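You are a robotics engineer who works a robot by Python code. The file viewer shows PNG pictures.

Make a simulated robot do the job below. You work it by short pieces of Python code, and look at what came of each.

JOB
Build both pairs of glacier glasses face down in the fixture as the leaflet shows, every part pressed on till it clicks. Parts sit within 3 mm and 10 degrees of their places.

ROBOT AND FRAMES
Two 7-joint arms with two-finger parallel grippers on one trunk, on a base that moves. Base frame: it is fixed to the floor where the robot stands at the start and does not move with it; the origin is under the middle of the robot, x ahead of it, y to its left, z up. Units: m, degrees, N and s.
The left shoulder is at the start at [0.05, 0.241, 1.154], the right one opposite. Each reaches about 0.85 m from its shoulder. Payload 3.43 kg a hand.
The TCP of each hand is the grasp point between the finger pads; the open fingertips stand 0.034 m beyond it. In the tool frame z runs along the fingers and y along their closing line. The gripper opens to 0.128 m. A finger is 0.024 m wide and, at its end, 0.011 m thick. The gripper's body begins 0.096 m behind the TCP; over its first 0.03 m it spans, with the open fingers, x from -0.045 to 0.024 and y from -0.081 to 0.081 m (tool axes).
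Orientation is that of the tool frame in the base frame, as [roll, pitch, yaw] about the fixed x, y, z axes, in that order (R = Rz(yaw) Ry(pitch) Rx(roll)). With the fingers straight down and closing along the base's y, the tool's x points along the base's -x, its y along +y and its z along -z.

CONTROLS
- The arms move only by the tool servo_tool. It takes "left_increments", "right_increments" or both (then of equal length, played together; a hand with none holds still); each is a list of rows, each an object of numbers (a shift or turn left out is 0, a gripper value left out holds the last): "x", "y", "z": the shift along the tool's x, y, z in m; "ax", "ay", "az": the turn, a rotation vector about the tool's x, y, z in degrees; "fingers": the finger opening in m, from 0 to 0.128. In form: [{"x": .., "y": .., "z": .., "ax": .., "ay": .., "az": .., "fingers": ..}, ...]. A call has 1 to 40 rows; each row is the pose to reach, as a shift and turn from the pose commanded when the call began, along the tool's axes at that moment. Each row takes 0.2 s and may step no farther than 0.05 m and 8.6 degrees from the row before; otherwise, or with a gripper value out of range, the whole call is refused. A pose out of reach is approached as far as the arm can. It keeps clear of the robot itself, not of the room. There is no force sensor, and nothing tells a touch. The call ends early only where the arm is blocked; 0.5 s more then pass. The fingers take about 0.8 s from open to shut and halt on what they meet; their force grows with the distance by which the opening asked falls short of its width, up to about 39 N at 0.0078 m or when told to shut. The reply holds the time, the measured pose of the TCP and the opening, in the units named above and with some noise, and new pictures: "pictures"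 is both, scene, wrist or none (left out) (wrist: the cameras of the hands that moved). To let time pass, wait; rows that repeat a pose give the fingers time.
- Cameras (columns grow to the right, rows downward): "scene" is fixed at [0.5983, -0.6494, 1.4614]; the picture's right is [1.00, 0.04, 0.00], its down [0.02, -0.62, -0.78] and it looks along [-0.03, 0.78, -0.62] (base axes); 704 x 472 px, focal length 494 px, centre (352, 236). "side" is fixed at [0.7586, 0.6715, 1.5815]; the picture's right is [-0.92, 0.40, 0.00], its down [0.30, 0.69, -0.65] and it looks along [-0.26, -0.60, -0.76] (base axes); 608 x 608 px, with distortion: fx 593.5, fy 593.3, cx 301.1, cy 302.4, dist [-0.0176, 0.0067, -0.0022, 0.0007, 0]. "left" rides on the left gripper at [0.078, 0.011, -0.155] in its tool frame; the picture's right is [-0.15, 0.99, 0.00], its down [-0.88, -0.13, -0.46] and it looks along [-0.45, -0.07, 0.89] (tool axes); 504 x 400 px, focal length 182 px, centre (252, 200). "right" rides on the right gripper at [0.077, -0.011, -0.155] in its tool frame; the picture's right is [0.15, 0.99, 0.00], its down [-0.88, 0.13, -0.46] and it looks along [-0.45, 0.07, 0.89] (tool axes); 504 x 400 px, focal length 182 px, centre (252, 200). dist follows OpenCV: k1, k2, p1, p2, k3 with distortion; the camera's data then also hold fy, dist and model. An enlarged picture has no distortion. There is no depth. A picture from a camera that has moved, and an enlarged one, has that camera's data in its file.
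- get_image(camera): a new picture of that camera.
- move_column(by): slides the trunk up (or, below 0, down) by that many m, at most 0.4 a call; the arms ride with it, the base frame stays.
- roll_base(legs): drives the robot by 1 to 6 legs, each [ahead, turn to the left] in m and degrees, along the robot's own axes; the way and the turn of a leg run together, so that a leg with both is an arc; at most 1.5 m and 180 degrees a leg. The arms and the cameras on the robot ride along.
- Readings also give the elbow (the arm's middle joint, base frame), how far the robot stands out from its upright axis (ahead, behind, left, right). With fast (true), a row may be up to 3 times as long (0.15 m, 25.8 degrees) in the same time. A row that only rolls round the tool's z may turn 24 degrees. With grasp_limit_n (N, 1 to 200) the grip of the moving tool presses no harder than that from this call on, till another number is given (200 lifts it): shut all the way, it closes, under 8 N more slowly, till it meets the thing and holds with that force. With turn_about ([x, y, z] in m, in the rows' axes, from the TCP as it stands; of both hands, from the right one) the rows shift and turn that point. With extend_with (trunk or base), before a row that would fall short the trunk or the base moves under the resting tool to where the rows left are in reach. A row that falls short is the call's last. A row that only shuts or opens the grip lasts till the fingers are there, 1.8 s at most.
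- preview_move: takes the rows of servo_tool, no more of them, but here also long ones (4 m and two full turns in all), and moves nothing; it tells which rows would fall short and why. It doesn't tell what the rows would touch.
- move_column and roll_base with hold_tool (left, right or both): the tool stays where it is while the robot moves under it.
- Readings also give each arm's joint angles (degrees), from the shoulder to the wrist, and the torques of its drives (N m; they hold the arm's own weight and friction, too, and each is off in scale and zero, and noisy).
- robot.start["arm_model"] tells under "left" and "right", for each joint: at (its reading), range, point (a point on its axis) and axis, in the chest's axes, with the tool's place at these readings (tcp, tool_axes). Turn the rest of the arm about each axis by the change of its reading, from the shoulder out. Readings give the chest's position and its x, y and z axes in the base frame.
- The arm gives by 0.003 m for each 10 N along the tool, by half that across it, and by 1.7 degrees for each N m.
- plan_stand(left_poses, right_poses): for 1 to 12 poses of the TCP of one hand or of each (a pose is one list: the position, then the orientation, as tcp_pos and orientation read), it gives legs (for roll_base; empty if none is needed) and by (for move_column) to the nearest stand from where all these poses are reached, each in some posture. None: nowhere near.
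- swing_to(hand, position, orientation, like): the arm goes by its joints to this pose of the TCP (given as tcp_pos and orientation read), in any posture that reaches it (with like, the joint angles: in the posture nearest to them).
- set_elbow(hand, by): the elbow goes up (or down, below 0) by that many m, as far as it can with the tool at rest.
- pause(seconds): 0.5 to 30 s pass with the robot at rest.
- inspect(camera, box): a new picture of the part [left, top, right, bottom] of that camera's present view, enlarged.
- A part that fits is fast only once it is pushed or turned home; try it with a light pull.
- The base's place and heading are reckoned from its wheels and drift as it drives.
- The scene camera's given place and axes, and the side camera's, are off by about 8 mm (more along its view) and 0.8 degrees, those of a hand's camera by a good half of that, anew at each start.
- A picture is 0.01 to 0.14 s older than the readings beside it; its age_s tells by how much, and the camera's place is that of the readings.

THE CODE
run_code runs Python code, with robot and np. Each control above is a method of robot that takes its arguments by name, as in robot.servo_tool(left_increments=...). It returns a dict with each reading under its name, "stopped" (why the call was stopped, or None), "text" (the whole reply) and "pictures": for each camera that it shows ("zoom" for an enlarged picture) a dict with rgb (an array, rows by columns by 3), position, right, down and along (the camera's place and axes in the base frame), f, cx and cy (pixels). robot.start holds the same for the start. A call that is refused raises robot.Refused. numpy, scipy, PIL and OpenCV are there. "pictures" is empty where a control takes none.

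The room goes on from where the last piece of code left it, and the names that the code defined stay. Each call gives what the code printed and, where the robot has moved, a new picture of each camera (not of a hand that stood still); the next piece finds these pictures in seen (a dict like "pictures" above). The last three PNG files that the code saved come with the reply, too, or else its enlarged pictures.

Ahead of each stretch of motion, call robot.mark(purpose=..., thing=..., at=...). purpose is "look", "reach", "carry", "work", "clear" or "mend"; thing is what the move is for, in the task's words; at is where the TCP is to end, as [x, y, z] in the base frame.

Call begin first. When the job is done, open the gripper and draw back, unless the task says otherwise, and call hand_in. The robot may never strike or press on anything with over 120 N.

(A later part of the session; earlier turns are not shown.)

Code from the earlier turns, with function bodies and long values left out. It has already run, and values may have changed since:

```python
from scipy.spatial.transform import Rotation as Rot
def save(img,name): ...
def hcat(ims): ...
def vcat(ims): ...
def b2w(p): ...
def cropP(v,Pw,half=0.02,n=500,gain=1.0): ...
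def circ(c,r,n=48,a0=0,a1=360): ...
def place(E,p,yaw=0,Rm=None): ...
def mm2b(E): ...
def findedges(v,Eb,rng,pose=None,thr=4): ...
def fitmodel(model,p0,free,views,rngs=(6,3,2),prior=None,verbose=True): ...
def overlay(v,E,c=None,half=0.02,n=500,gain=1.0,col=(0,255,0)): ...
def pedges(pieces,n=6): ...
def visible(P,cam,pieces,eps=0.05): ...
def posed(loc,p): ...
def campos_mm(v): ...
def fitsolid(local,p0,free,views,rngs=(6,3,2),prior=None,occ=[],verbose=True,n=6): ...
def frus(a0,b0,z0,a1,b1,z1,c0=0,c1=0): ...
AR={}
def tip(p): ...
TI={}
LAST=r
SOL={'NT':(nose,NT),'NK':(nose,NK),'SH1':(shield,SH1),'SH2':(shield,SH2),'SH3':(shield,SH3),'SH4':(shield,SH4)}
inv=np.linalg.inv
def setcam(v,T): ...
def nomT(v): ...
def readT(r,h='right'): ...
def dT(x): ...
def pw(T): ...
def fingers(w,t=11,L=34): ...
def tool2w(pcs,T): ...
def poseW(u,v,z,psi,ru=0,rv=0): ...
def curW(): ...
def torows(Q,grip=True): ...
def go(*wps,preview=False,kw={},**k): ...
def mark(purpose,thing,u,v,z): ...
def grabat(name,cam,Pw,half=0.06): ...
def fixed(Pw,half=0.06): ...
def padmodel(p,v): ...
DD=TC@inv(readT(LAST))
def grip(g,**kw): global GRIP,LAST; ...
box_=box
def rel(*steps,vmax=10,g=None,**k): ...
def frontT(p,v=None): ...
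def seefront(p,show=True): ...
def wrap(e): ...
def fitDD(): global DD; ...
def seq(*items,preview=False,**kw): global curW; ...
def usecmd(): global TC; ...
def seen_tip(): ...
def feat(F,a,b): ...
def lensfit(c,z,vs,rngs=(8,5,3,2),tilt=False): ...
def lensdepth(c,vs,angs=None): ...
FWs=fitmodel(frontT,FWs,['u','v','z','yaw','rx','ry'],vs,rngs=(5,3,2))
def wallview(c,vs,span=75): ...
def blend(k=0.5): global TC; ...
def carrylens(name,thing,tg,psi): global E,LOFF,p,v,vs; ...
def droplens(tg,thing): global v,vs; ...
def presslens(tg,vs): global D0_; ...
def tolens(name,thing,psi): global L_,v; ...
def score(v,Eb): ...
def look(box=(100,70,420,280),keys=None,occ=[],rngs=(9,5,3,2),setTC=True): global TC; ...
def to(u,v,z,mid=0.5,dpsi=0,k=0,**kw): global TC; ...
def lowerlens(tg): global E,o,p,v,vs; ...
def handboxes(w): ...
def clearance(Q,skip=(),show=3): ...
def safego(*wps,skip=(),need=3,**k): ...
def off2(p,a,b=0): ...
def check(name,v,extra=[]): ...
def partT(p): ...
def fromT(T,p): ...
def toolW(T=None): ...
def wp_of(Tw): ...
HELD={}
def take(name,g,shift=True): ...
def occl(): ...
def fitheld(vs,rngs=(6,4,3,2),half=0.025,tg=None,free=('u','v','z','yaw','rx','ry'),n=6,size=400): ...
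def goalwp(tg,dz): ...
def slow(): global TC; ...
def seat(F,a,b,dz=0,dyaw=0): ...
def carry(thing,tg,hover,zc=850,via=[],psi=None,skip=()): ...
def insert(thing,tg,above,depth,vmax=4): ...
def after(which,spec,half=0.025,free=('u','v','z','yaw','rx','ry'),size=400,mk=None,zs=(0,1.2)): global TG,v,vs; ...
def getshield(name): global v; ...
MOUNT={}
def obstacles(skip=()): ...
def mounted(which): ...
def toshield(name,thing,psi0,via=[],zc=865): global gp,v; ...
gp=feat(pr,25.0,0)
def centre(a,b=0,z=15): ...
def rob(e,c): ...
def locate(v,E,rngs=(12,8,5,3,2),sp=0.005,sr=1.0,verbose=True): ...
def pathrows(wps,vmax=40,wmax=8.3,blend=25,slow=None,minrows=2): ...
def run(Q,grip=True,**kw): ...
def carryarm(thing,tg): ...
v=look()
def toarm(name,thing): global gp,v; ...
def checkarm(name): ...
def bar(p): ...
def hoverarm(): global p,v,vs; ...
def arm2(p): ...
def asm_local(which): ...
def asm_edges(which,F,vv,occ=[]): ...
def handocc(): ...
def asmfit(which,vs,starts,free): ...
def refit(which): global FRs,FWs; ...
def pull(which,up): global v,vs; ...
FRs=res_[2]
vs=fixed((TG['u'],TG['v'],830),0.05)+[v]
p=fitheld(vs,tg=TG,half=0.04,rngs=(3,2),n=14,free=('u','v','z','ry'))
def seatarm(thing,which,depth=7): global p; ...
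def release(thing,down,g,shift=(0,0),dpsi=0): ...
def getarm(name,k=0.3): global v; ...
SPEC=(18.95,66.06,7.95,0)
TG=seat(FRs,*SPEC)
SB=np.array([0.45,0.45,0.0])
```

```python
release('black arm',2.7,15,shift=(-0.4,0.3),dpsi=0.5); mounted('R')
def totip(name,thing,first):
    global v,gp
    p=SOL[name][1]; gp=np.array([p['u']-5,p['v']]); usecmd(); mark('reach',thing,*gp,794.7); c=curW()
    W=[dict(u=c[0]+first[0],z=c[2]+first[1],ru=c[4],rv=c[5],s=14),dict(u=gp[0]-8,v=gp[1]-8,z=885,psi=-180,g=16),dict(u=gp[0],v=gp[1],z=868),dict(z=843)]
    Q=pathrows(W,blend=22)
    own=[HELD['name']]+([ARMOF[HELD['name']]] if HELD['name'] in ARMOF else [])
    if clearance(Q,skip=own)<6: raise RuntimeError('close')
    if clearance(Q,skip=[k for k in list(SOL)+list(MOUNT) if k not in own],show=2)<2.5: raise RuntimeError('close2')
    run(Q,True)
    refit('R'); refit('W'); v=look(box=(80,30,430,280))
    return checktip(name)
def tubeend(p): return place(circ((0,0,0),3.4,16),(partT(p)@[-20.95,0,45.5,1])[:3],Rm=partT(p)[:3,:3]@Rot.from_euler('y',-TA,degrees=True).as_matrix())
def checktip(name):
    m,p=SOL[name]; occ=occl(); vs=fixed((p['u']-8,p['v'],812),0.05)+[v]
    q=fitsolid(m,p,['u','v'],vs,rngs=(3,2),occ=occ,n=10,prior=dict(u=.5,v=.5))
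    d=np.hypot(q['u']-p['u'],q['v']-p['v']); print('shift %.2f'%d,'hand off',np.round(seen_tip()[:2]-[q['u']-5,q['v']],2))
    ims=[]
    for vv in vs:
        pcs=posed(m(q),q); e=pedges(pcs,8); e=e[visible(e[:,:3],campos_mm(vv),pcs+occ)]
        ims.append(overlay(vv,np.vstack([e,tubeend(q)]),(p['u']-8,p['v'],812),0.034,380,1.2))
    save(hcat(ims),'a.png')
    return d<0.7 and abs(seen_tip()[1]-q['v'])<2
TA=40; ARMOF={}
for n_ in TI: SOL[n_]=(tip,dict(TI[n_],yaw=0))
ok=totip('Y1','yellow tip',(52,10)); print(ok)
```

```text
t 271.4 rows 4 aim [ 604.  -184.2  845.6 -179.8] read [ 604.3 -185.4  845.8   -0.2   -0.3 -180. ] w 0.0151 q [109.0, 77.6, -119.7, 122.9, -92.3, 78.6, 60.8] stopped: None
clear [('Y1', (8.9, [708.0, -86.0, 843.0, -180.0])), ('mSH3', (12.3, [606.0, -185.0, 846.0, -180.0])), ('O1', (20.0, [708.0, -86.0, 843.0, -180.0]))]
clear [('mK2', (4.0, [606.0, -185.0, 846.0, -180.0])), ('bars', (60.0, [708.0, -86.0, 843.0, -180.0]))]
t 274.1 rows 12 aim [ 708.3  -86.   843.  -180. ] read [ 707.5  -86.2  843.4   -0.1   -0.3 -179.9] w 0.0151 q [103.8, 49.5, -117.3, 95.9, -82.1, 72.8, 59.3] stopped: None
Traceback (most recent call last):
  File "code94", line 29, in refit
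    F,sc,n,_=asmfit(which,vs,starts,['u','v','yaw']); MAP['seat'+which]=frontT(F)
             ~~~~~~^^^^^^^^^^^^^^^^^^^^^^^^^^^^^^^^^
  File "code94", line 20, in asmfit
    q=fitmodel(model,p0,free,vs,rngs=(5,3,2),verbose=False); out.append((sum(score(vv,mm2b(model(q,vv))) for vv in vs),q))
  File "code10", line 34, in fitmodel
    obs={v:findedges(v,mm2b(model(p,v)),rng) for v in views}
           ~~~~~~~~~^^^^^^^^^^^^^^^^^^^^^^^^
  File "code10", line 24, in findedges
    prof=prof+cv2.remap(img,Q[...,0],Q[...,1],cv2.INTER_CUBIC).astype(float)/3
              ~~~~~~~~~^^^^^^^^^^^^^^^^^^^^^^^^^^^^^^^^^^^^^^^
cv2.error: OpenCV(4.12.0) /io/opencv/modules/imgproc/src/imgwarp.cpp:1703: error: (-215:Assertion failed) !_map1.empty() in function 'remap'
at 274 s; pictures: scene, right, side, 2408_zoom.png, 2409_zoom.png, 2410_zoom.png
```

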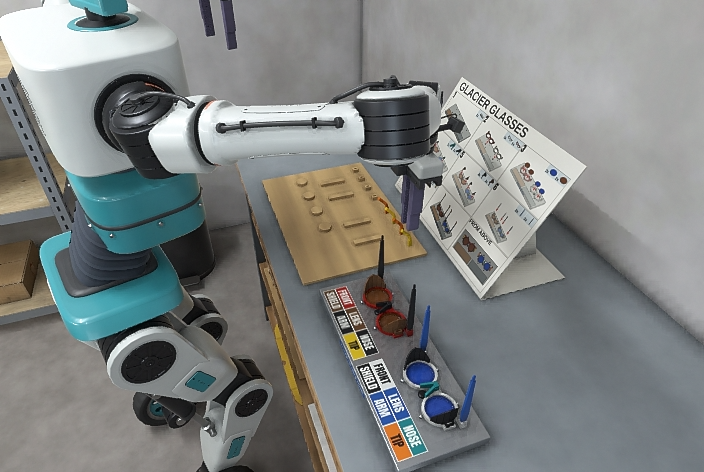

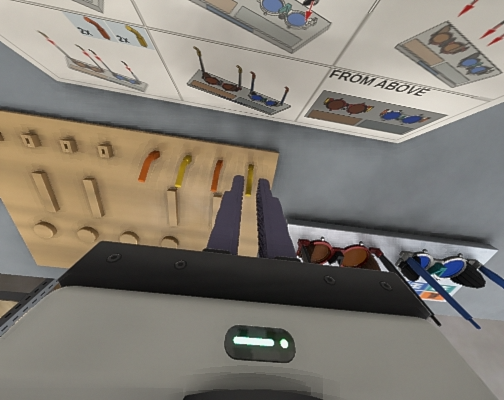

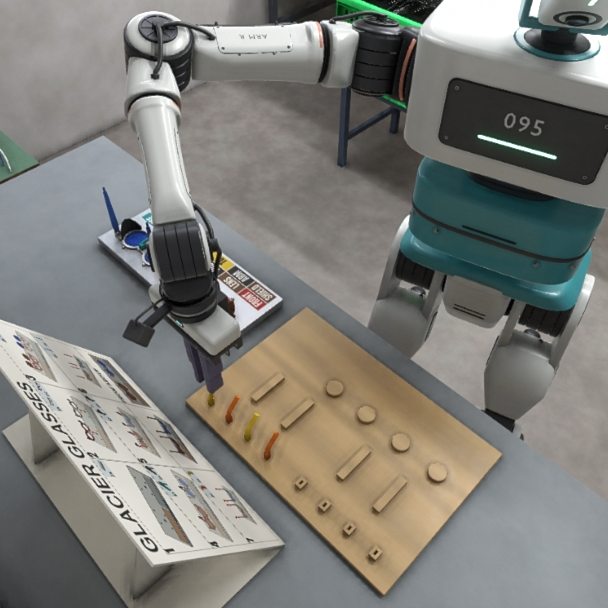

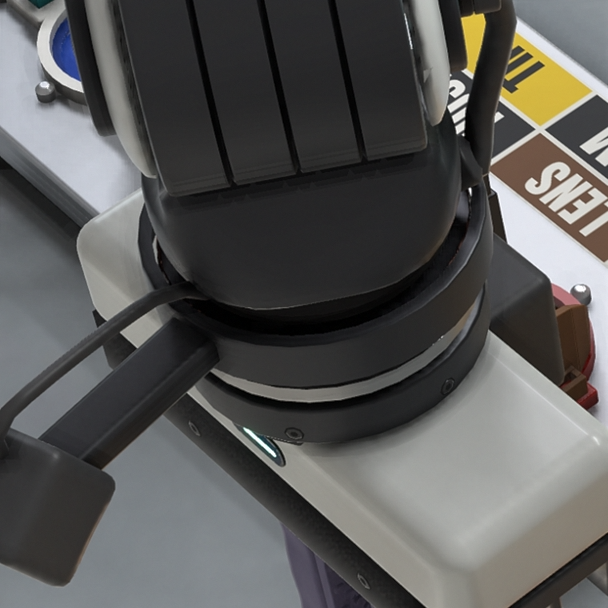

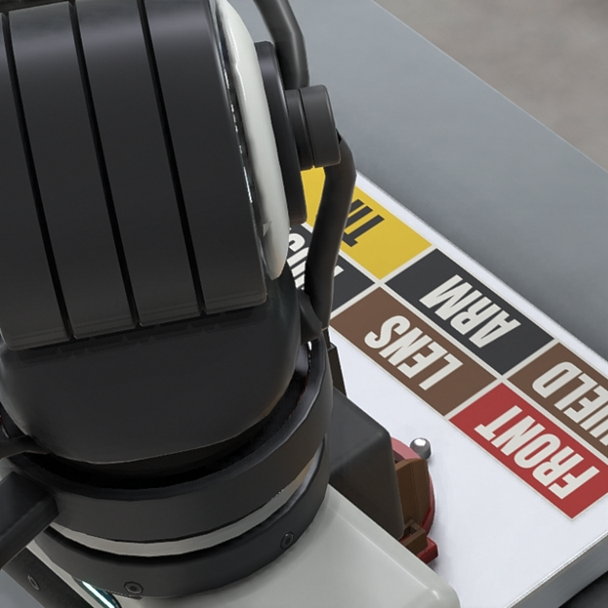

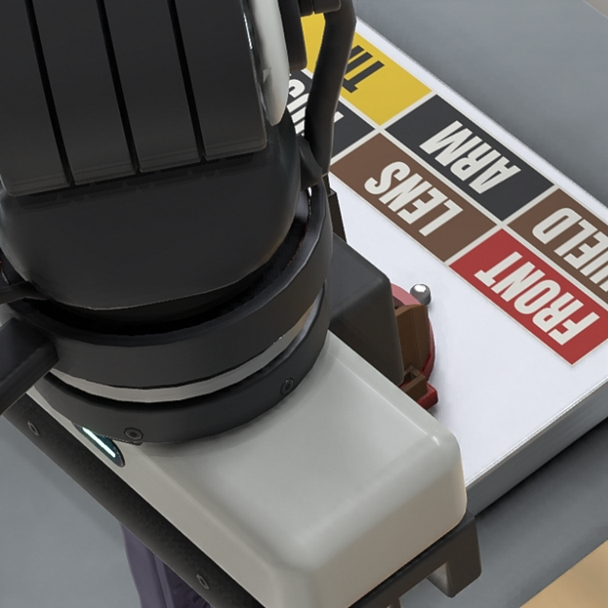

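```python
def limb(a,b,r):
    d=(b-a)/np.linalg.norm(b-a); e1=np.cross(d,[0.3,0.2,0.93]); e1/=np.linalg.norm(e1); e2=np.cross(d,e1)
    return np.array([c+r*(np.cos(t)*e1+np.sin(t)*e2) for c in(a-r*d,b+r*d) for t in np.linspace(0,2*np.pi,8,endpoint=False)])
def handocc():
    T=DD@readT(LAST); Tw=toolW(T); wr=Tw[:3,3]-236*Tw[:3,2]; el=b2w(LAST['right_elbow'])*1000; sh=np.array([279,-169.5,1157.])
    return tool2w(fingers(LAST['right_gripper_width']*1000+1)+[box_(-47,26,-83,83,-200,-92),box_(20,110,-25,15,-190,-140)],T)+[limb(wr,el,48),limb(el,sh,55)]
def asmfit(which,vs,starts,free):
    occ=handocc(); EL={vv:asm_edges(which,starts[0],vv,occ) for vv in vs}; vs=[vv for vv in vs if len(EL[vv])>60]
    def model(p,vv): T=partT(p); return place(EL[vv],T[:3,3],Rm=T[:3,:3])
    if not vs: return starts[0],0,0,model
    out=[]
    for p0 in starts:
        q=fitmodel(model,p0,free,vs,rngs=(5,3,2),verbose=False); out.append((sum(score(vv,mm2b(model(q,vv))) for vv in vs),q))
    sc,q=max(out,key=lambda x:x[0])
    if len(vs)>1: q=fitmodel(model,q,['u','v','z','yaw','rx','ry'],vs,rngs=(2,2),verbose=False)
    return q,sum(score(vv,mm2b(model(q,vv))) for vv in vs),sum(len(EL[vv]) for vv in vs),model
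_fe=findedges
def findedges(v,Eb,rng,pose=None,thr=4):
    if len(Eb)==0: return np.zeros((0,2)),np.zeros((0,2)),np.zeros(0,bool)
    return _fe(v,Eb,rng,pose,thr)
refit('R'); refit('W'); v=look(box=(80,30,430,280)); print(checktip('Y1'))
```

```text
front R {'u': 585.14, 'v': -249.55, 'z': 802.84, 'yaw': -0.18, 'rx': 0.0, 'ry': 0.0} edges 371/506
front W {'u': 585.61, 'v': -429.99, 'z': 802.93, 'yaw': -0.11, 'rx': -0.08, 'ry': 0.06} edges 475/713
R203 edges 236 seen at [707.8  -86.36 842.41  -0.01  -0.55 179.99] vs cmd [-0.31 -0.21 -0.99 -0.01 -0.55 -0.01]
{'u': 713.37, 'v': -85.69} n 236 med 0.71
shift 0.36 hand off [-0.58 -0.67]
True
at 274 s; pictures: a.png
```

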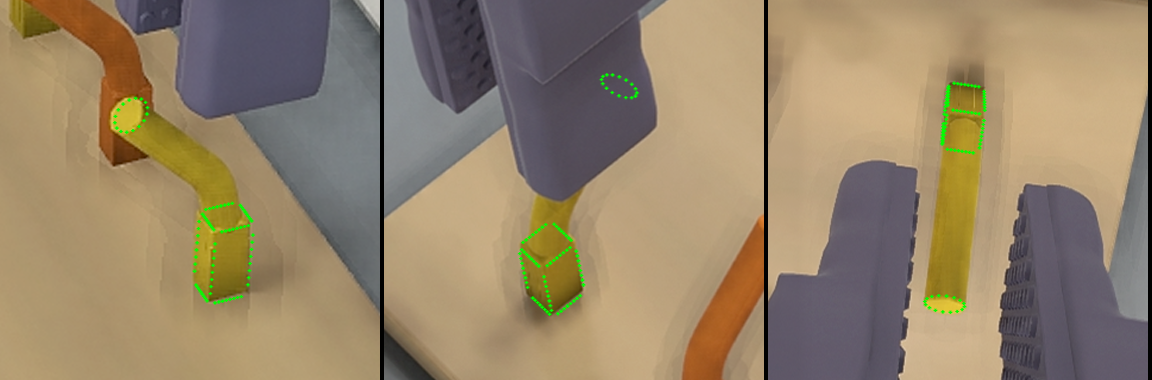

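```python
def gettip(name):
    global v
    blend(0.3); go(dict(u=gp[0],v=gp[1],z=838),dict(z=794.7),vmax=12,blend=2)
    v=look(box=(80,30,430,280))
    if abs(seen_tip()[1]-gp[1])>2 or abs(seen_tip()[2]-794.7)>2.5: raise RuntimeError('off')
    take(name,0)
    Rt=HELD['rel'][:3,:3]; yb=np.array([0,np.sign(Rt[1,1]),0.]); zb=Rt[:,2].copy(); zb[1]=0; zb/=np.linalg.norm(zb)
    HELD['rel'][:3,:3]=np.stack([np.cross(yb,zb),yb,zb],1); HELD['rel'][1,3]=0
def carrytip(thing,tg):
    w=goalwp(tg,17); w0=goalwp(tg,0)
    mark('carry',thing,w0['u'],w0['v'],w0['z']); usecmd(); c=curW()
    safego(dict(z=c[2]+45,ru=c[4],rv=c[5],s=12),dict(u=690,v=c[1]-30,z=900),dict(u=665,v=min(w['v']+45,c[1]-60),z=w['z']+24),dict(w,z=w['z']+22),w,blend=22,need=5)
def armupper(p): # origin: top shoulder centre
    A=AR['B2']; return [frus(A['w2']+2.9,4.05,-35,A['w2'],A['t2'],0),frus(A['pw'],A['pt'],0,A['pw'],A['pt'],9.6)]
def heldpcs():
    p=fromT(toolW()@HELD['rel'],HELD['p']); return posed(tip(p),p)
def armtop(which,b,vs,verbose=True):
    F=FWs if which=='W' else FRs; p0=dict(AR['B2'],**seat(F,18.95,b,103.0),rx=0,ry=0); occ=occl()+heldpcs()+handocc()[-2:]
    q=fitsolid(armupper,p0,['u','v','z'],vs,rngs=(5,3,2),occ=occ,n=10,prior=dict(u=.7,v=.7,z=.15),verbose=False)
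    if verbose: print('arm top',np.round([q['u'],q['v'],q['z']],2),'vs front',np.round([q['u']-p0['u'],q['v']-p0['v']],2))
    return q
def tipfit(vs,p0=None,free=('u','v','z','ry'),rngs=(5,3,2),extra=[]):
    p0=p0 or fromT(toolW()@HELD['rel'],HELD['p']); occ=occl()+handocc()[-2:]+extra
    def allE(p): return np.vstack([pedges(posed(tip(p),p),10)[[i for i in range(120) if not 40<=i<80]],tubeend(p)])
    E0=allE(p0); vis={vv:visible(E0[:,:3],campos_mm(vv),posed(tip(p0),p0)+occ) for vv in vs}
    model=lambda p,vv: allE(p)[vis[vv]]
    p=fitmodel(model,p0,list(free),vs,rngs=rngs,prior=dict(u=.4,v=.2,z=.5,ry=.7),verbose=False)
    return p,model,sum(score(vv,mm2b(model(p,vv))) for vv in vs)
def hovertip(which,b):
    global v,vs,p,TG,AT
    v=look(box=(70,60,440,280)); vs=fixed((TG['u']-5,TG['v'],915),0.055)+[v]
    AT=armtop(which,b,vs); TG=dict(TG,u=AT['u'],v=AT['v'])
    p,model,sc=tipfit(vs); pr=fromT(toolW()@HELD['rel'],HELD['p']); HELD['rel']=inv(toolW())@partT(p)
    print('tip - seat',np.round([p['u']-TG['u'],p['v']-TG['v'],p['z']-TG['z'],p['yaw']-TG['yaw'],p['rx'],p['ry']],2),'edges',sc,'vs predicted',np.round([p[k]-pr[k] for k in'uvz'],2))
    ims=[]
    for vv in vs:
        pcs=posed(armupper(AT),AT); e=pedges(pcs,8); e=e[visible(e[:,:3],campos_mm(vv),pcs+occl()+heldpcs())]
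        ims.append(overlay(vv,np.vstack([e,model(p,vv)]),(TG['u']-4,TG['v'],926),0.03,460,1.3))
    save(hcat(ims),'a.png')
gettip('Y1'); ARMOF['Y1']='K2'
SPEC=(18.95,66.06,103.0,0); TG=seat(FRs,*SPEC)
carrytip('yellow tip',TG); hovertip('R',66.06)
```

```text
t 275.9 rows 8 aim [ 708.3  -86.   794.7 -180. ] read [709.  -85.7 795.1   0.1   0.  179.9] w 0.0151 q [99.9, 47.6, -120.7, 94.4, -84.8, 66.4, 60.2] stopped: None
R205 edges 88 seen at [708.48 -85.95 794.84   0.01  -0.02 179.81] vs cmd [ 0.09  0.1  -0.44  0.01 -0.19 -0.19]
grip 0 t 276.7 read [709.1 -85.6 795.2   0.1   0.  179.9] w 0.0064 None
clear [('mK2', (14.7, [599.0, -184.0, 931.0, -180.0])), ('O1', (20.4, [709.0, -86.0, 797.0, -180.0])), ('bars', (40.2, [709.0, -86.0, 797.0, -180.0]))]
t 279.8 rows 14 aim [ 599.5 -183.5  931.  -180.2] read [ 599.5 -183.5  931.8   -0.2   -0.3 -179.8] w 0.0064 q [121.0, 78.5, -114.9, 123.9, -81.7, 91.4, 60.5] stopped: None
R206 edges 570 seen at [ 599.67 -183.29  931.1    -0.05   -0.44 -179.91] vs cmd [ 0.39  0.34 -0.28 -0.05 -0.41  0.27]
arm top [ 605.09 -183.84  906.42] vs front [ 0.8  -0.29]
tip - seat [-0.99  0.72 16.12  0.27  0.05 -0.74] edges 46 vs predicted [-0.33  0.15 -0.96]
at 280 s; pictures: scene, right, side, a.png
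```

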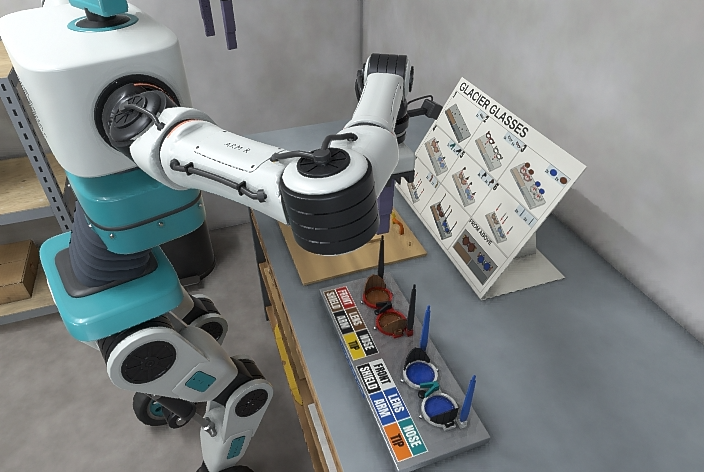

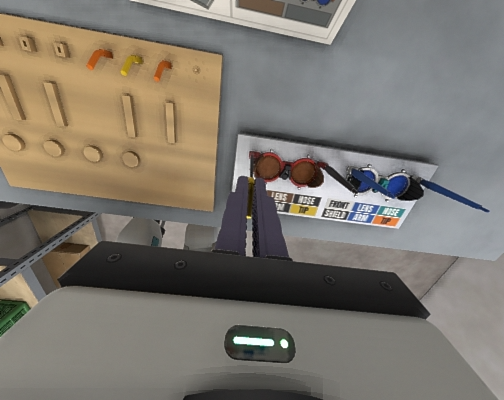

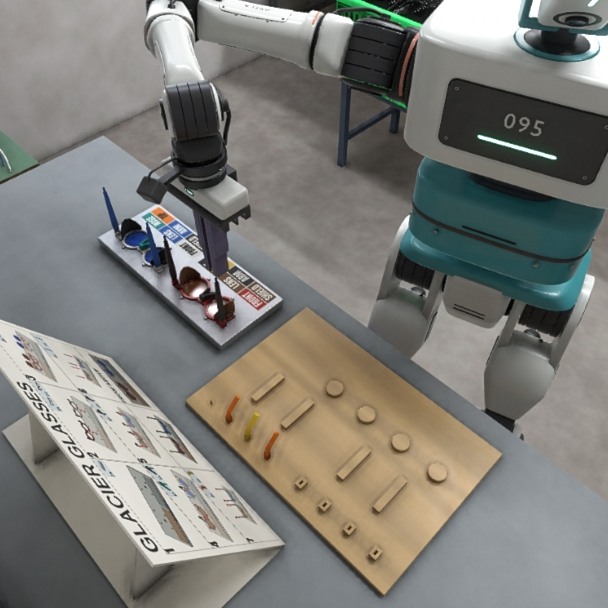

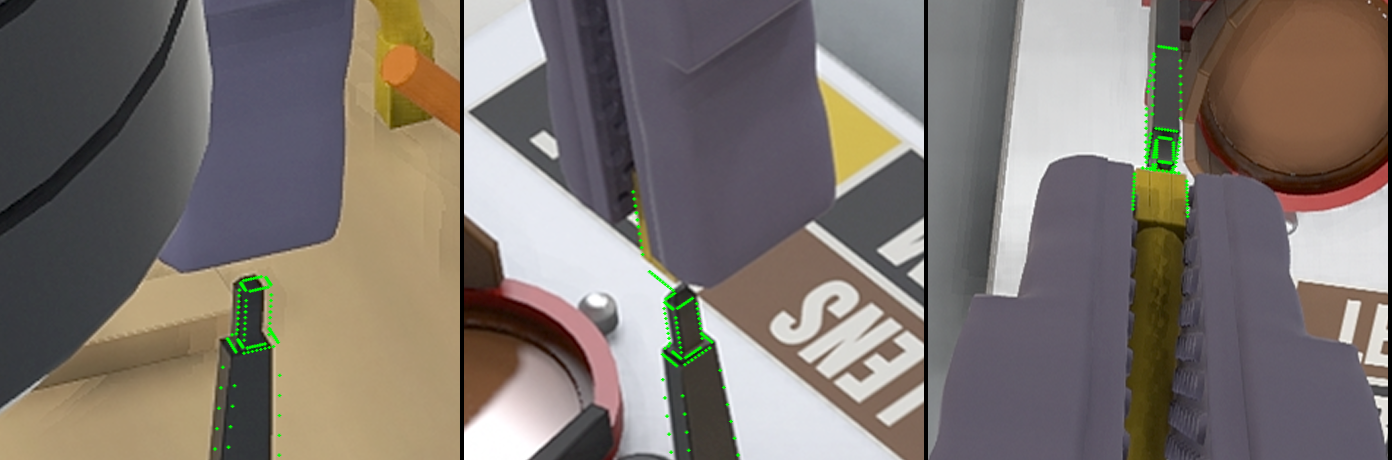

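```python
import inspect as _ins
names=['totip','gettip','carrytip','hovertip','insert','after','pull','release','mounted','take','tipfit','armtop','tubeend','checktip','goalwp','seat','refit','blend','slow','usecmd','look','fixed','seen_tip']
import types
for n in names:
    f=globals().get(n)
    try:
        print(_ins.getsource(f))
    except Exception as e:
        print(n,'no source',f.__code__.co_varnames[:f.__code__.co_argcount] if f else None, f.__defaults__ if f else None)
print(TG,SPEC,SB,HELD.keys(),FRs,FWs)
```

```text
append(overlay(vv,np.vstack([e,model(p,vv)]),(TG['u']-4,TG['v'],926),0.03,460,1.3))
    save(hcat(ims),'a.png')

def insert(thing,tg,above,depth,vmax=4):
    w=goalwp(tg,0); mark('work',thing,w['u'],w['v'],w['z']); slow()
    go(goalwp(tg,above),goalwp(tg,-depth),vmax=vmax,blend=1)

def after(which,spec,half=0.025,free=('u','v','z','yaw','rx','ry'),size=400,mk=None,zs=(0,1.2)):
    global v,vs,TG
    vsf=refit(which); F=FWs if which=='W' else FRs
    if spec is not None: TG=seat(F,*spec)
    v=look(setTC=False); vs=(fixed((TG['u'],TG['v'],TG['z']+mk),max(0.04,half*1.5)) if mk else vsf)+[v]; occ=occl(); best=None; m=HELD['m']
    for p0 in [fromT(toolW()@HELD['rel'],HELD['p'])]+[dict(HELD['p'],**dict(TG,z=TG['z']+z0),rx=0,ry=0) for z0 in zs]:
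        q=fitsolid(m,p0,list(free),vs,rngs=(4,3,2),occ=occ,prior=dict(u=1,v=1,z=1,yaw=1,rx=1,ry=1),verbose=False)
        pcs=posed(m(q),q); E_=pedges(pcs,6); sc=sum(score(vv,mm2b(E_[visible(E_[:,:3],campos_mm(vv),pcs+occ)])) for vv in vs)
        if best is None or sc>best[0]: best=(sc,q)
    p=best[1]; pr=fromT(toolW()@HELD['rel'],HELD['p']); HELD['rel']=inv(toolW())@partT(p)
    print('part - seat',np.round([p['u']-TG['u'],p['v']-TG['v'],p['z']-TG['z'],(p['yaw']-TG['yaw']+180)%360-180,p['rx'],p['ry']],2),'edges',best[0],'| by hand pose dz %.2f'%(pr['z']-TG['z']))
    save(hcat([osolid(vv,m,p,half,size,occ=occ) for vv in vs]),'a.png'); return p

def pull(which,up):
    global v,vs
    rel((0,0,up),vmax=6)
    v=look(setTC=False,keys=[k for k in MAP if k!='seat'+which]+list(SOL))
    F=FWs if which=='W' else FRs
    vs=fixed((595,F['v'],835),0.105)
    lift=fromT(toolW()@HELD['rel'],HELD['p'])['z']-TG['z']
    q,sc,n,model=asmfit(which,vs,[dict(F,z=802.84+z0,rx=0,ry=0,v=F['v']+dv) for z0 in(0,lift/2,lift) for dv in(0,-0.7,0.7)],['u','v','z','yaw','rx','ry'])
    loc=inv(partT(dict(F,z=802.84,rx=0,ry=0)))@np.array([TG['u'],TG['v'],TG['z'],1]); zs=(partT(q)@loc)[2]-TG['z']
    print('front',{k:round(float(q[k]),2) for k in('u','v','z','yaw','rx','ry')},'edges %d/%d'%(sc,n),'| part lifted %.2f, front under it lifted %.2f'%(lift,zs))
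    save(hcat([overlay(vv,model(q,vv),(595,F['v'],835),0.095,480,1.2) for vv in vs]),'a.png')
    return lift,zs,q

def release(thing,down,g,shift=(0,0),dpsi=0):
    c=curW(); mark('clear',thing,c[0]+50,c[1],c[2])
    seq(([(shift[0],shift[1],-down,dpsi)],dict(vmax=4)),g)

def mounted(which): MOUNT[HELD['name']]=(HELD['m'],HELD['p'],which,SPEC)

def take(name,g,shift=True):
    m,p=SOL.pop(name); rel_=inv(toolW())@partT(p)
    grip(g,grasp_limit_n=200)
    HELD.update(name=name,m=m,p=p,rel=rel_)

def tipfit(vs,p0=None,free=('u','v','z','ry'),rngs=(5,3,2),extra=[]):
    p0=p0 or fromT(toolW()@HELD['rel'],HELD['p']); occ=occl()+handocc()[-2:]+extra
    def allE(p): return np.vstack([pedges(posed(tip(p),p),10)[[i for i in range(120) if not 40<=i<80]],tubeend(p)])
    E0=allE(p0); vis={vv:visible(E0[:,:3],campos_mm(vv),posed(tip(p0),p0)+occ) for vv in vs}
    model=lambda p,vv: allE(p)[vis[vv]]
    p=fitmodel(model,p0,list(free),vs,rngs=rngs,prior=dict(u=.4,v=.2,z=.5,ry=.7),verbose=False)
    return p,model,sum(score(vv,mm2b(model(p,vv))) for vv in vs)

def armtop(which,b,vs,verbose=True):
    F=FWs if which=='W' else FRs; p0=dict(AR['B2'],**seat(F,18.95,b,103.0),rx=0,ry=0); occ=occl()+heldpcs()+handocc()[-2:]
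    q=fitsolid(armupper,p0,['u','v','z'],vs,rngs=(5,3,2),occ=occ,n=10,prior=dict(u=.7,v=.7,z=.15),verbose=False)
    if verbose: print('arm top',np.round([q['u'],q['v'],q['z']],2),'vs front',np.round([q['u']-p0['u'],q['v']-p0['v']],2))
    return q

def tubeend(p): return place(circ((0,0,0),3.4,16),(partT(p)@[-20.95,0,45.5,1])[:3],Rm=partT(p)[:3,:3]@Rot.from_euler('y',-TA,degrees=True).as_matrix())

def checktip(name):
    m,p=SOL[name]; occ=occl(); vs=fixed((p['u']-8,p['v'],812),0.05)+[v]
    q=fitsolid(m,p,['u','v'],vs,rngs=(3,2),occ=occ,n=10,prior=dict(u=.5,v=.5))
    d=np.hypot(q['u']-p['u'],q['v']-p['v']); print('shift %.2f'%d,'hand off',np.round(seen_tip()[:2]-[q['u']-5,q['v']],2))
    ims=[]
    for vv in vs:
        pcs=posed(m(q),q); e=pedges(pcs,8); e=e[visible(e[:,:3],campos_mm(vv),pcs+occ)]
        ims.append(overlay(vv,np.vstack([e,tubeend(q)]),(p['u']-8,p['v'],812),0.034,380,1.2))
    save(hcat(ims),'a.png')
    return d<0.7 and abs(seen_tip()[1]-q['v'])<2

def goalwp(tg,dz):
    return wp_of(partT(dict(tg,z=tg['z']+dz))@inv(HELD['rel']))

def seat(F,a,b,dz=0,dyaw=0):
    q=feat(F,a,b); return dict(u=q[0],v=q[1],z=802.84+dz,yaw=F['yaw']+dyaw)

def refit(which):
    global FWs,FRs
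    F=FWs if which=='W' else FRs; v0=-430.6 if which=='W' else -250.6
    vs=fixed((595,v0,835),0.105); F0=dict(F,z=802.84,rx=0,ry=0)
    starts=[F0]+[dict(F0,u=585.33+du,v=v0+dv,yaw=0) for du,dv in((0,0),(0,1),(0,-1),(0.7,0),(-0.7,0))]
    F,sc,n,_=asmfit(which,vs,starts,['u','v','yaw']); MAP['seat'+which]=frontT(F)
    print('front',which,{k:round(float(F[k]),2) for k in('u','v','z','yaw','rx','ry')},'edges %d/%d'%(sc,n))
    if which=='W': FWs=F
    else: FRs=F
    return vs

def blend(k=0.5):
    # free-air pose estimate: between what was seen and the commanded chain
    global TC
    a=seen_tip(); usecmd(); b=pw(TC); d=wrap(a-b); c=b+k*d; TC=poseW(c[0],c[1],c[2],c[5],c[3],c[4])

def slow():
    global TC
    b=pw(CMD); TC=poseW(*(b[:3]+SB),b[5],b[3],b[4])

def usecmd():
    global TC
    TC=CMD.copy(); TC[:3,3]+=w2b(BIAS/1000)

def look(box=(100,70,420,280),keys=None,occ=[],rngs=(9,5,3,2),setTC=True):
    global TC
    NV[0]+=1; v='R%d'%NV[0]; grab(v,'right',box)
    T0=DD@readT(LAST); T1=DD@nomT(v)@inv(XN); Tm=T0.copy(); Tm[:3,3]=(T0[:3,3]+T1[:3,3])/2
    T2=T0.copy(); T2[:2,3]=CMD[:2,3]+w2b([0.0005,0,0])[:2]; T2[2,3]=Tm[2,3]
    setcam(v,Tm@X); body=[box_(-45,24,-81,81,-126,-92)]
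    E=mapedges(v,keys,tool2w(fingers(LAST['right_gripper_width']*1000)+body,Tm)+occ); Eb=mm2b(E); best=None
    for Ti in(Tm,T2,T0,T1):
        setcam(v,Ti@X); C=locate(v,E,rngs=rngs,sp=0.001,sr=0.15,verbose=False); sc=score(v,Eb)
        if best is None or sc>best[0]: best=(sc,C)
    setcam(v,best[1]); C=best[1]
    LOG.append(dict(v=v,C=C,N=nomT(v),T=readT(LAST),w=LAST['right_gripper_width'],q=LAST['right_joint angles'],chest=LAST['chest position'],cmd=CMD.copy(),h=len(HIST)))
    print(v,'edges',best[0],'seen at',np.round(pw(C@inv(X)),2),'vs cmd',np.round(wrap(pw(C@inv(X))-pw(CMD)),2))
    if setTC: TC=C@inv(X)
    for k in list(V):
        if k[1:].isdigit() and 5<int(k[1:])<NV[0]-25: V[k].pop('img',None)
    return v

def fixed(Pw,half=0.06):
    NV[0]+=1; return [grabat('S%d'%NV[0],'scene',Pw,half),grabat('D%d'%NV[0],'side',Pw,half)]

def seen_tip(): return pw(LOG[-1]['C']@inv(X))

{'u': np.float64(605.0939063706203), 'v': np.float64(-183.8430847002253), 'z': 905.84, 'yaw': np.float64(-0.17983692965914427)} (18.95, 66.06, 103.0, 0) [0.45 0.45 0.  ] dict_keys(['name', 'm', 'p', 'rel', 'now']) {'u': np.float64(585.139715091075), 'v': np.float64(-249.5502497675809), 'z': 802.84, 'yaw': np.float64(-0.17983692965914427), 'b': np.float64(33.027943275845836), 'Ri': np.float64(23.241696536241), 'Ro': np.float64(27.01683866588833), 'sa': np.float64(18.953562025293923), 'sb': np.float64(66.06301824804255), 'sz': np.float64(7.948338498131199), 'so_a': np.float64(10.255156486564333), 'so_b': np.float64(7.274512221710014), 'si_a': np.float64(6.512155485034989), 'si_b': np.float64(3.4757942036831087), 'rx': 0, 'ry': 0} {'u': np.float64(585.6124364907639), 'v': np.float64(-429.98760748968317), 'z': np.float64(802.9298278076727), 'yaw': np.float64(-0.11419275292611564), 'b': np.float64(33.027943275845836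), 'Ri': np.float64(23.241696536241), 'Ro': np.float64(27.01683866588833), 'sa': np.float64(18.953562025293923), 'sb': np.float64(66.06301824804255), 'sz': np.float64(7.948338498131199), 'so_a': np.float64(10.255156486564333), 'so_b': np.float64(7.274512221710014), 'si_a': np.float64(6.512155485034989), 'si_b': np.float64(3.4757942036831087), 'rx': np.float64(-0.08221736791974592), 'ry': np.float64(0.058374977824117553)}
at 280 s; pictures: none, as the robot has not moved
```

```python
vsf=refit('R')
TG=seat(FRs,*SPEC); print(TG)
vs=fixed((TG['u']-3,TG['v'],918),0.035)
ims=[cropP(vv,(TG['u']-3,TG['v'],915),0.022,700) if True else None for vv in vs]
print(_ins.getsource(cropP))
save(hcat(ims),'a.png')
```

```text
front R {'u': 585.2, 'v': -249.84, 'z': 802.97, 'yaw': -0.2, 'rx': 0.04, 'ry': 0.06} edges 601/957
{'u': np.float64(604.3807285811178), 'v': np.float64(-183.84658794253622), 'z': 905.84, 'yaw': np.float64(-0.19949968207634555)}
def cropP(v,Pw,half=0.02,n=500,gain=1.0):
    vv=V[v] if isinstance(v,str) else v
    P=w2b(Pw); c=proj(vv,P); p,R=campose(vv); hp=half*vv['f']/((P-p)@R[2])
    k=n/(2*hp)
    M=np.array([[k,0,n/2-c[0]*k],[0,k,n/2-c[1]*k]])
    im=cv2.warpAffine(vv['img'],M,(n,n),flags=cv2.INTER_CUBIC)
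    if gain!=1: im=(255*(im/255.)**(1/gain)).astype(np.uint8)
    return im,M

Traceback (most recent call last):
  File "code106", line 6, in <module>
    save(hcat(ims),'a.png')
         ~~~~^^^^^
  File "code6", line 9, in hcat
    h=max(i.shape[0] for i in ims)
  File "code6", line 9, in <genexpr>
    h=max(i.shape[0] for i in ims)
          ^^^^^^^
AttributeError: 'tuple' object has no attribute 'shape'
at 280 s; pictures: 2503_zoom.png, 2504_zoom.png, 2505_zoom.png
```

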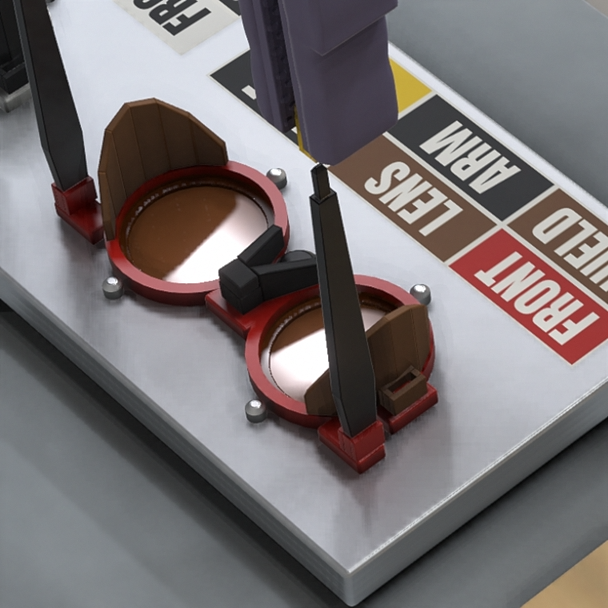

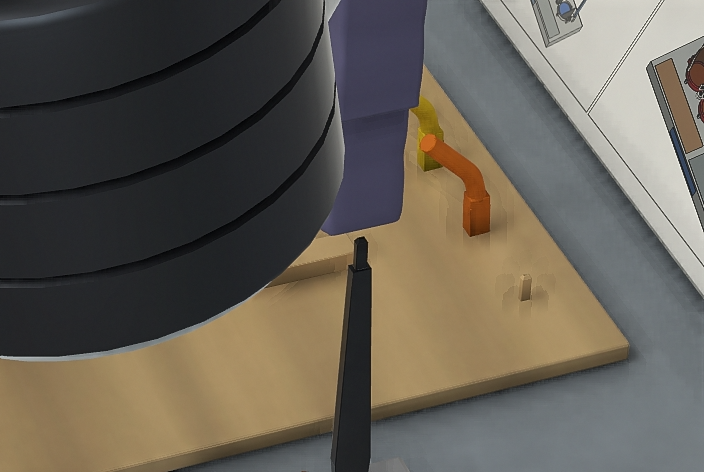

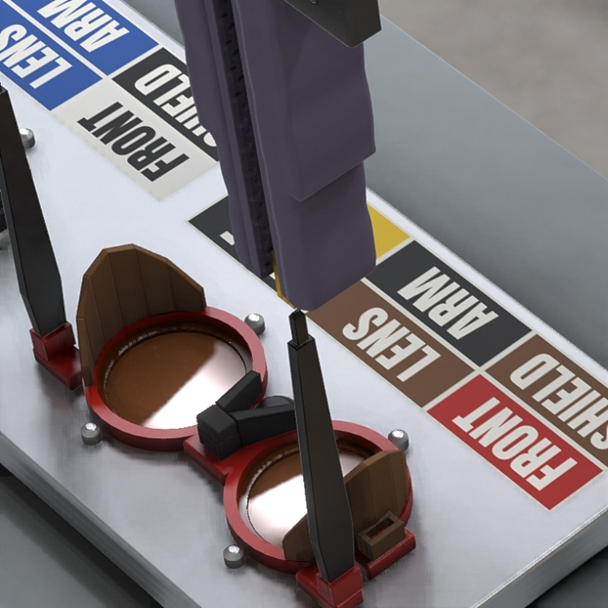

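```python
v=look(box=(130,90,380,290)); vs=vs+[v]
p=fromT(toolW()@HELD['rel'],HELD['p']); print(p)
AT0=dict(AR['B2'],**TG,rx=0,ry=0)
ims=[];raw=[]
for vv in vs:
    pcs=posed(armupper(AT0),AT0); e=pedges(pcs,8); e=e[visible(e[:,:3],campos_mm(vv),pcs)]
    et=np.vstack([pedges(posed(tip(p),p),10),tubeend(p)])
    ims.append(overlay(vv,np.vstack([e,et]),(TG['u']-3,TG['v'],922),0.024,520,1.3)); raw.append(cropP(vv,(TG['u']-3,TG['v'],922),0.024,520,1.3)[0]) if False else raw.append(cropP(vv,np.array([TG['u']-3,TG['v'],922])/1000,0.024,520,1.3)[0])
save(vcat([hcat(ims),hcat(raw)]),'a.png')
```

```text
R210 edges 452 seen at [ 599.53 -183.46  931.23   -0.09   -0.39 -179.92] vs cmd [ 0.26  0.18 -0.15 -0.09 -0.37  0.26]
{'u': np.float64(603.9776730358982), 'v': np.float64(-183.28456666335458), 'z': np.float64(922.0998079696333), 'yaw': np.float64(0.08004929339575718), 'a': np.float64(7.498255895089519), 'b': np.float64(6.806181827652085), 'h': np.float64(16.613671405220234), 'rx': np.float64(0.08584072604739212), 'ry': np.float64(-0.7897613417024452)}
at 280 s; pictures: a.png
```

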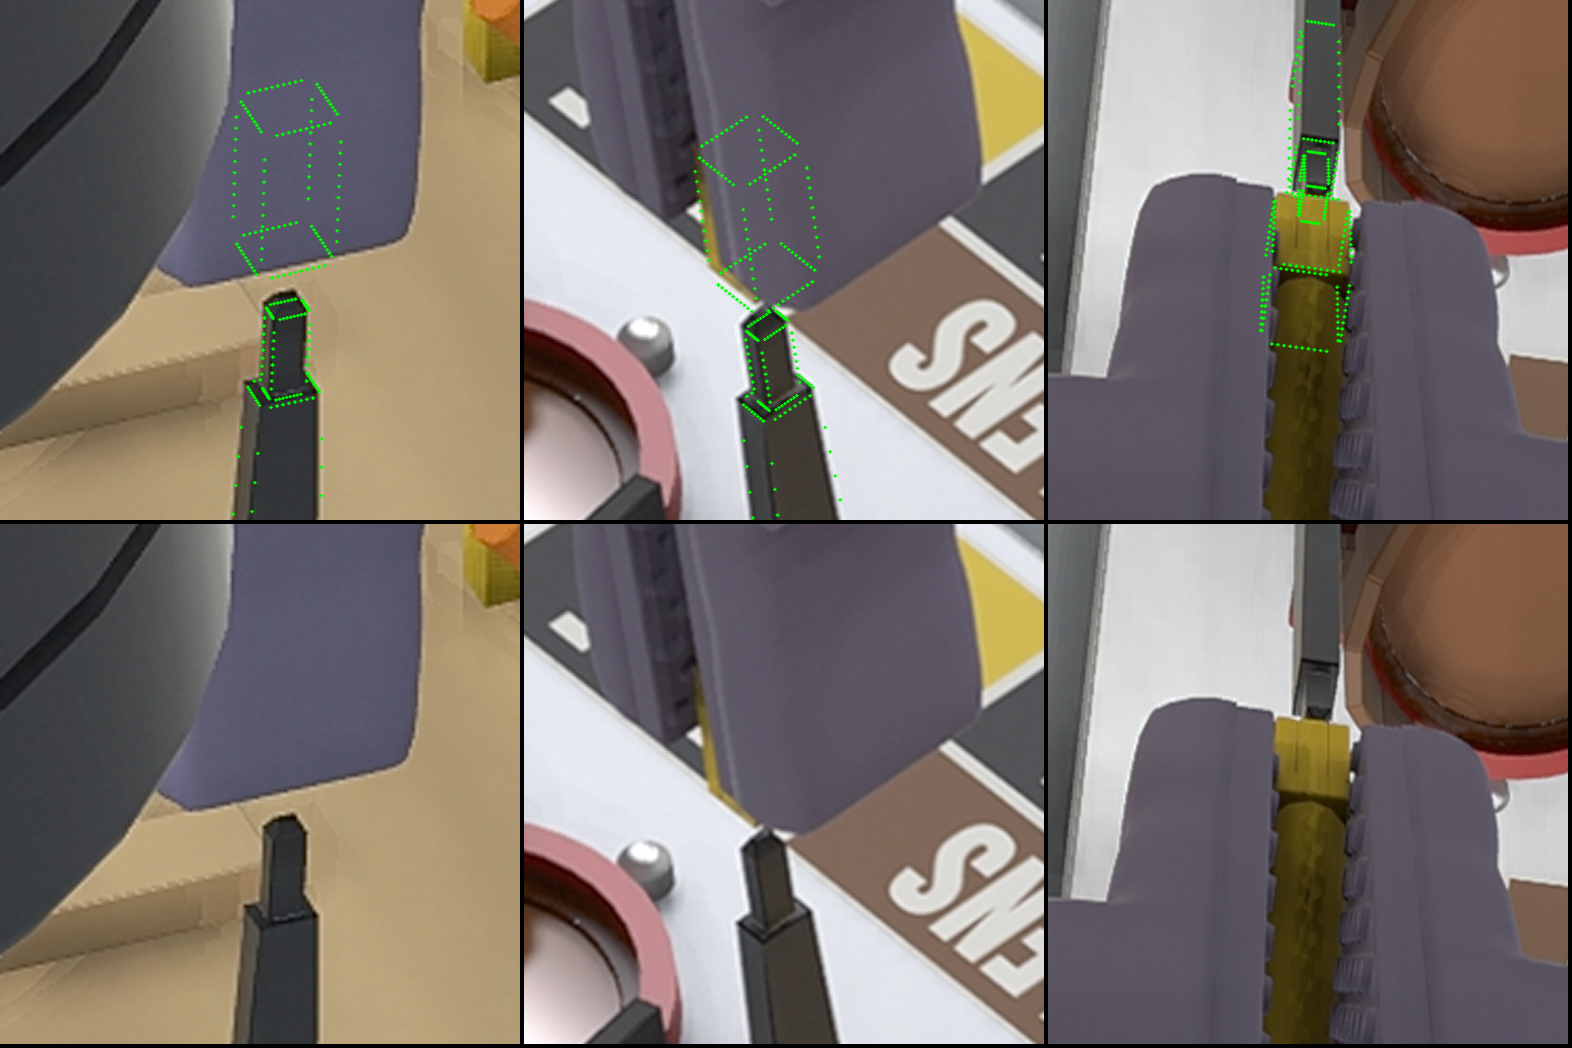

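```python
p=fromT(toolW()@HELD['rel'],HELD['p']); p=dict(p,u=p['u']+0.33,v=p['v']-0.15,z=p['z']+0.96); HELD['rel']=inv(toolW())@partT(p)
print(np.round(HELD['rel'],3)); print(goalwp(TG,0)); 
SB=np.array([0.45,0.3,0])
insert('yellow tip',TG,13,8)
def tipstate(which):
    global v,vs
    v=look(box=(80,30,430,280),setTC=False); vsf=refit(which); F=FWs if which=='W' else FRs
    tg=seat(F,*SPEC); vs=fixed((tg['u']-3,tg['v'],912),0.035)+[v]
    p=fromT(toolW()@HELD['rel'],HELD['p']); print('tip - seat (by hand pose)',np.round([p[k]-tg[k] for k in 'uvz'],2))
    AT0=dict(AR['B2'],**tg,rx=0,ry=0); ims=[];raw=[]
    for vv in vs:
        pcs=posed(armupper(AT0),AT0); e=pedges(pcs,8); e=e[visible(e[:,:3],campos_mm(vv),pcs)]
        et=np.vstack([pedges(posed(tip(p),p),10),tubeend(p)])
        ims.append(overlay(vv,np.vstack([e,et]),(tg['u']-3,tg['v'],910),0.024,480,1.3)); raw.append(cropP(vv,np.array([tg['u']-3,tg['v'],910])/1000,0.024,480,1.3)[0])
    save(vcat([hcat(ims),hcat(raw)]),'a.png'); return p,tg
p,tg=tipstate('R')
```

```text
[[ 1.    -0.    -0.021  4.83 ]
 [-0.    -1.     0.    -0.002]
 [-0.021  0.    -1.    42.139]
 [ 0.     0.     0.     1.   ]]
{'u': np.float64(599.7196236736871), 'v': np.float64(-183.8323460508565), 'z': np.float64(914.0769538939502), 'ru': np.float64(1.0643176781613107e-05), 'rv': np.float64(-1.1800406813264608), 'psi': np.float64(-180.20055533258073)}
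t 282.0 rows 10 aim [ 599.7 -183.8  906.1 -180.2] read [ 600.8 -185.   914.5   -0.1   -0.6 -179.9] w 0.0064 q [118.2, 78.4, -115.7, 123.5, -83.7, 88.9, 60.0] stopped: None
R211 edges 560 seen at [ 600.94 -183.25  913.56   -0.08   -0.76 -179.89] vs cmd [ 1.67  0.88  7.48 -0.08  0.42  0.31]
front R {'u': 585.21, 'v': -250.21, 'z': 803.25, 'yaw': -0.23, 'rx': -0.48, 'ry': 0.05} edges 478/934
tip - seat (by hand pose) [ 1.24  1.   -0.48]
at 282 s; pictures: scene, right, side, a.png
```

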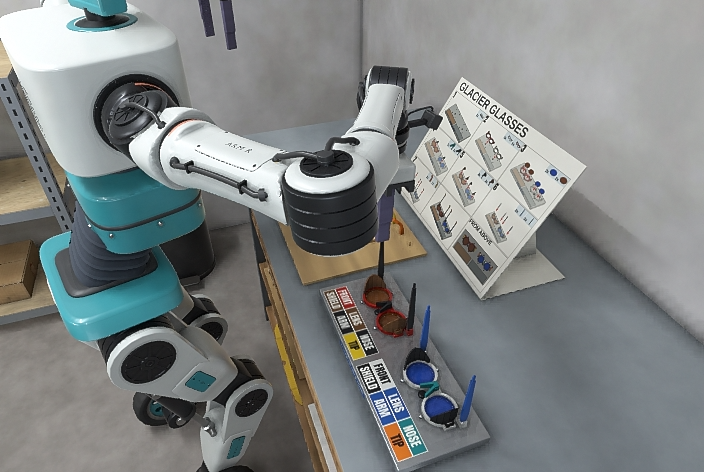

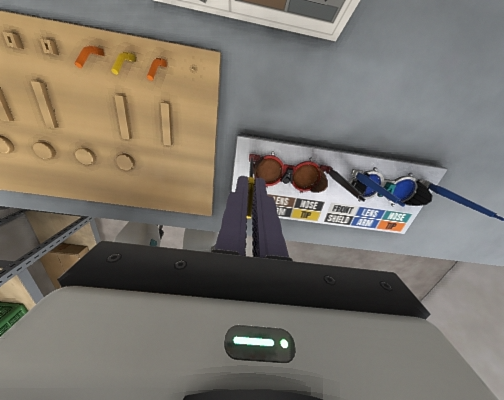

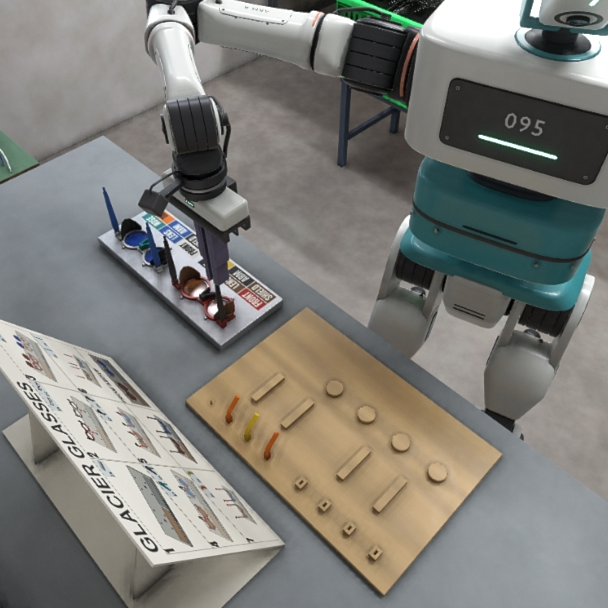

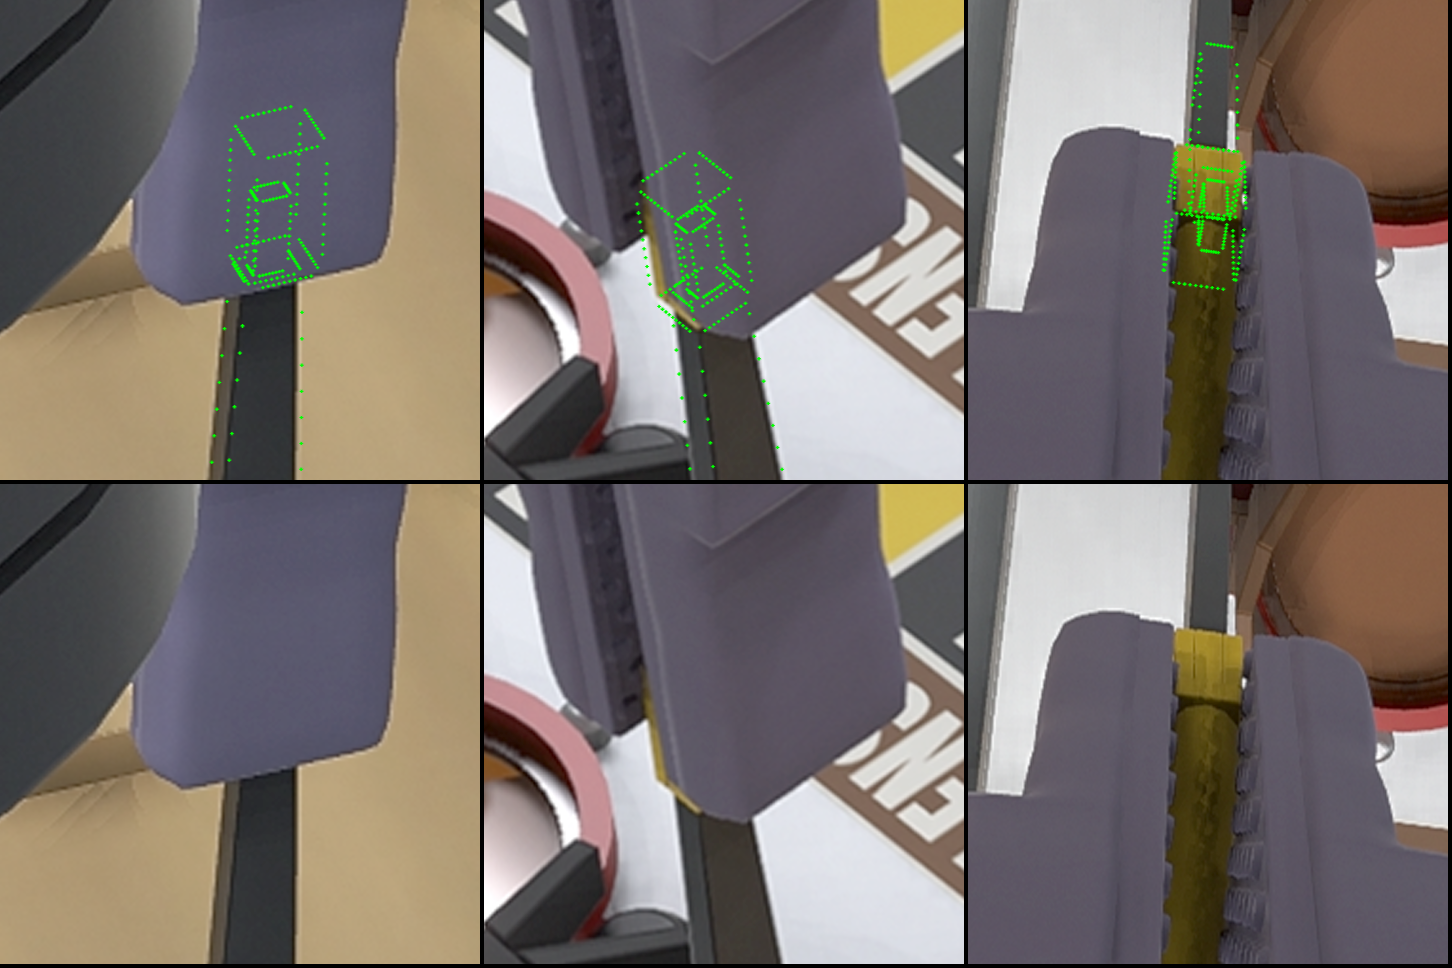

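```python
print(FRs['u'],FRs['v'],FRs['yaw'])
lift,zs,q=pull('R',10.2)
```

```text
585.2102368589175 -250.21369640668252 -0.23102132295616715
t 283.3 rows 5 aim [ 599.7 -183.8  916.3 -180.2] read [ 598.7 -184.5  916.9    0.1   -1.2 -180. ] w 0.0064 q [118.9, 78.1, -116.4, 123.3, -83.2, 89.1, 60.0] stopped: None
R214 edges 388 seen at [ 600.11 -184.1   916.26    0.1    -1.34 -179.94] vs cmd [ 0.84  0.03 -0.02  0.1  -0.16  0.27]
front {'u': 585.94, 'v': -249.07, 'z': 802.95, 'yaw': -0.03, 'rx': -0.05, 'ry': -0.02} edges 590/944 | part lifted 2.17, front under it lifted 0.06
at 283 s; pictures: scene, side, a.png
```

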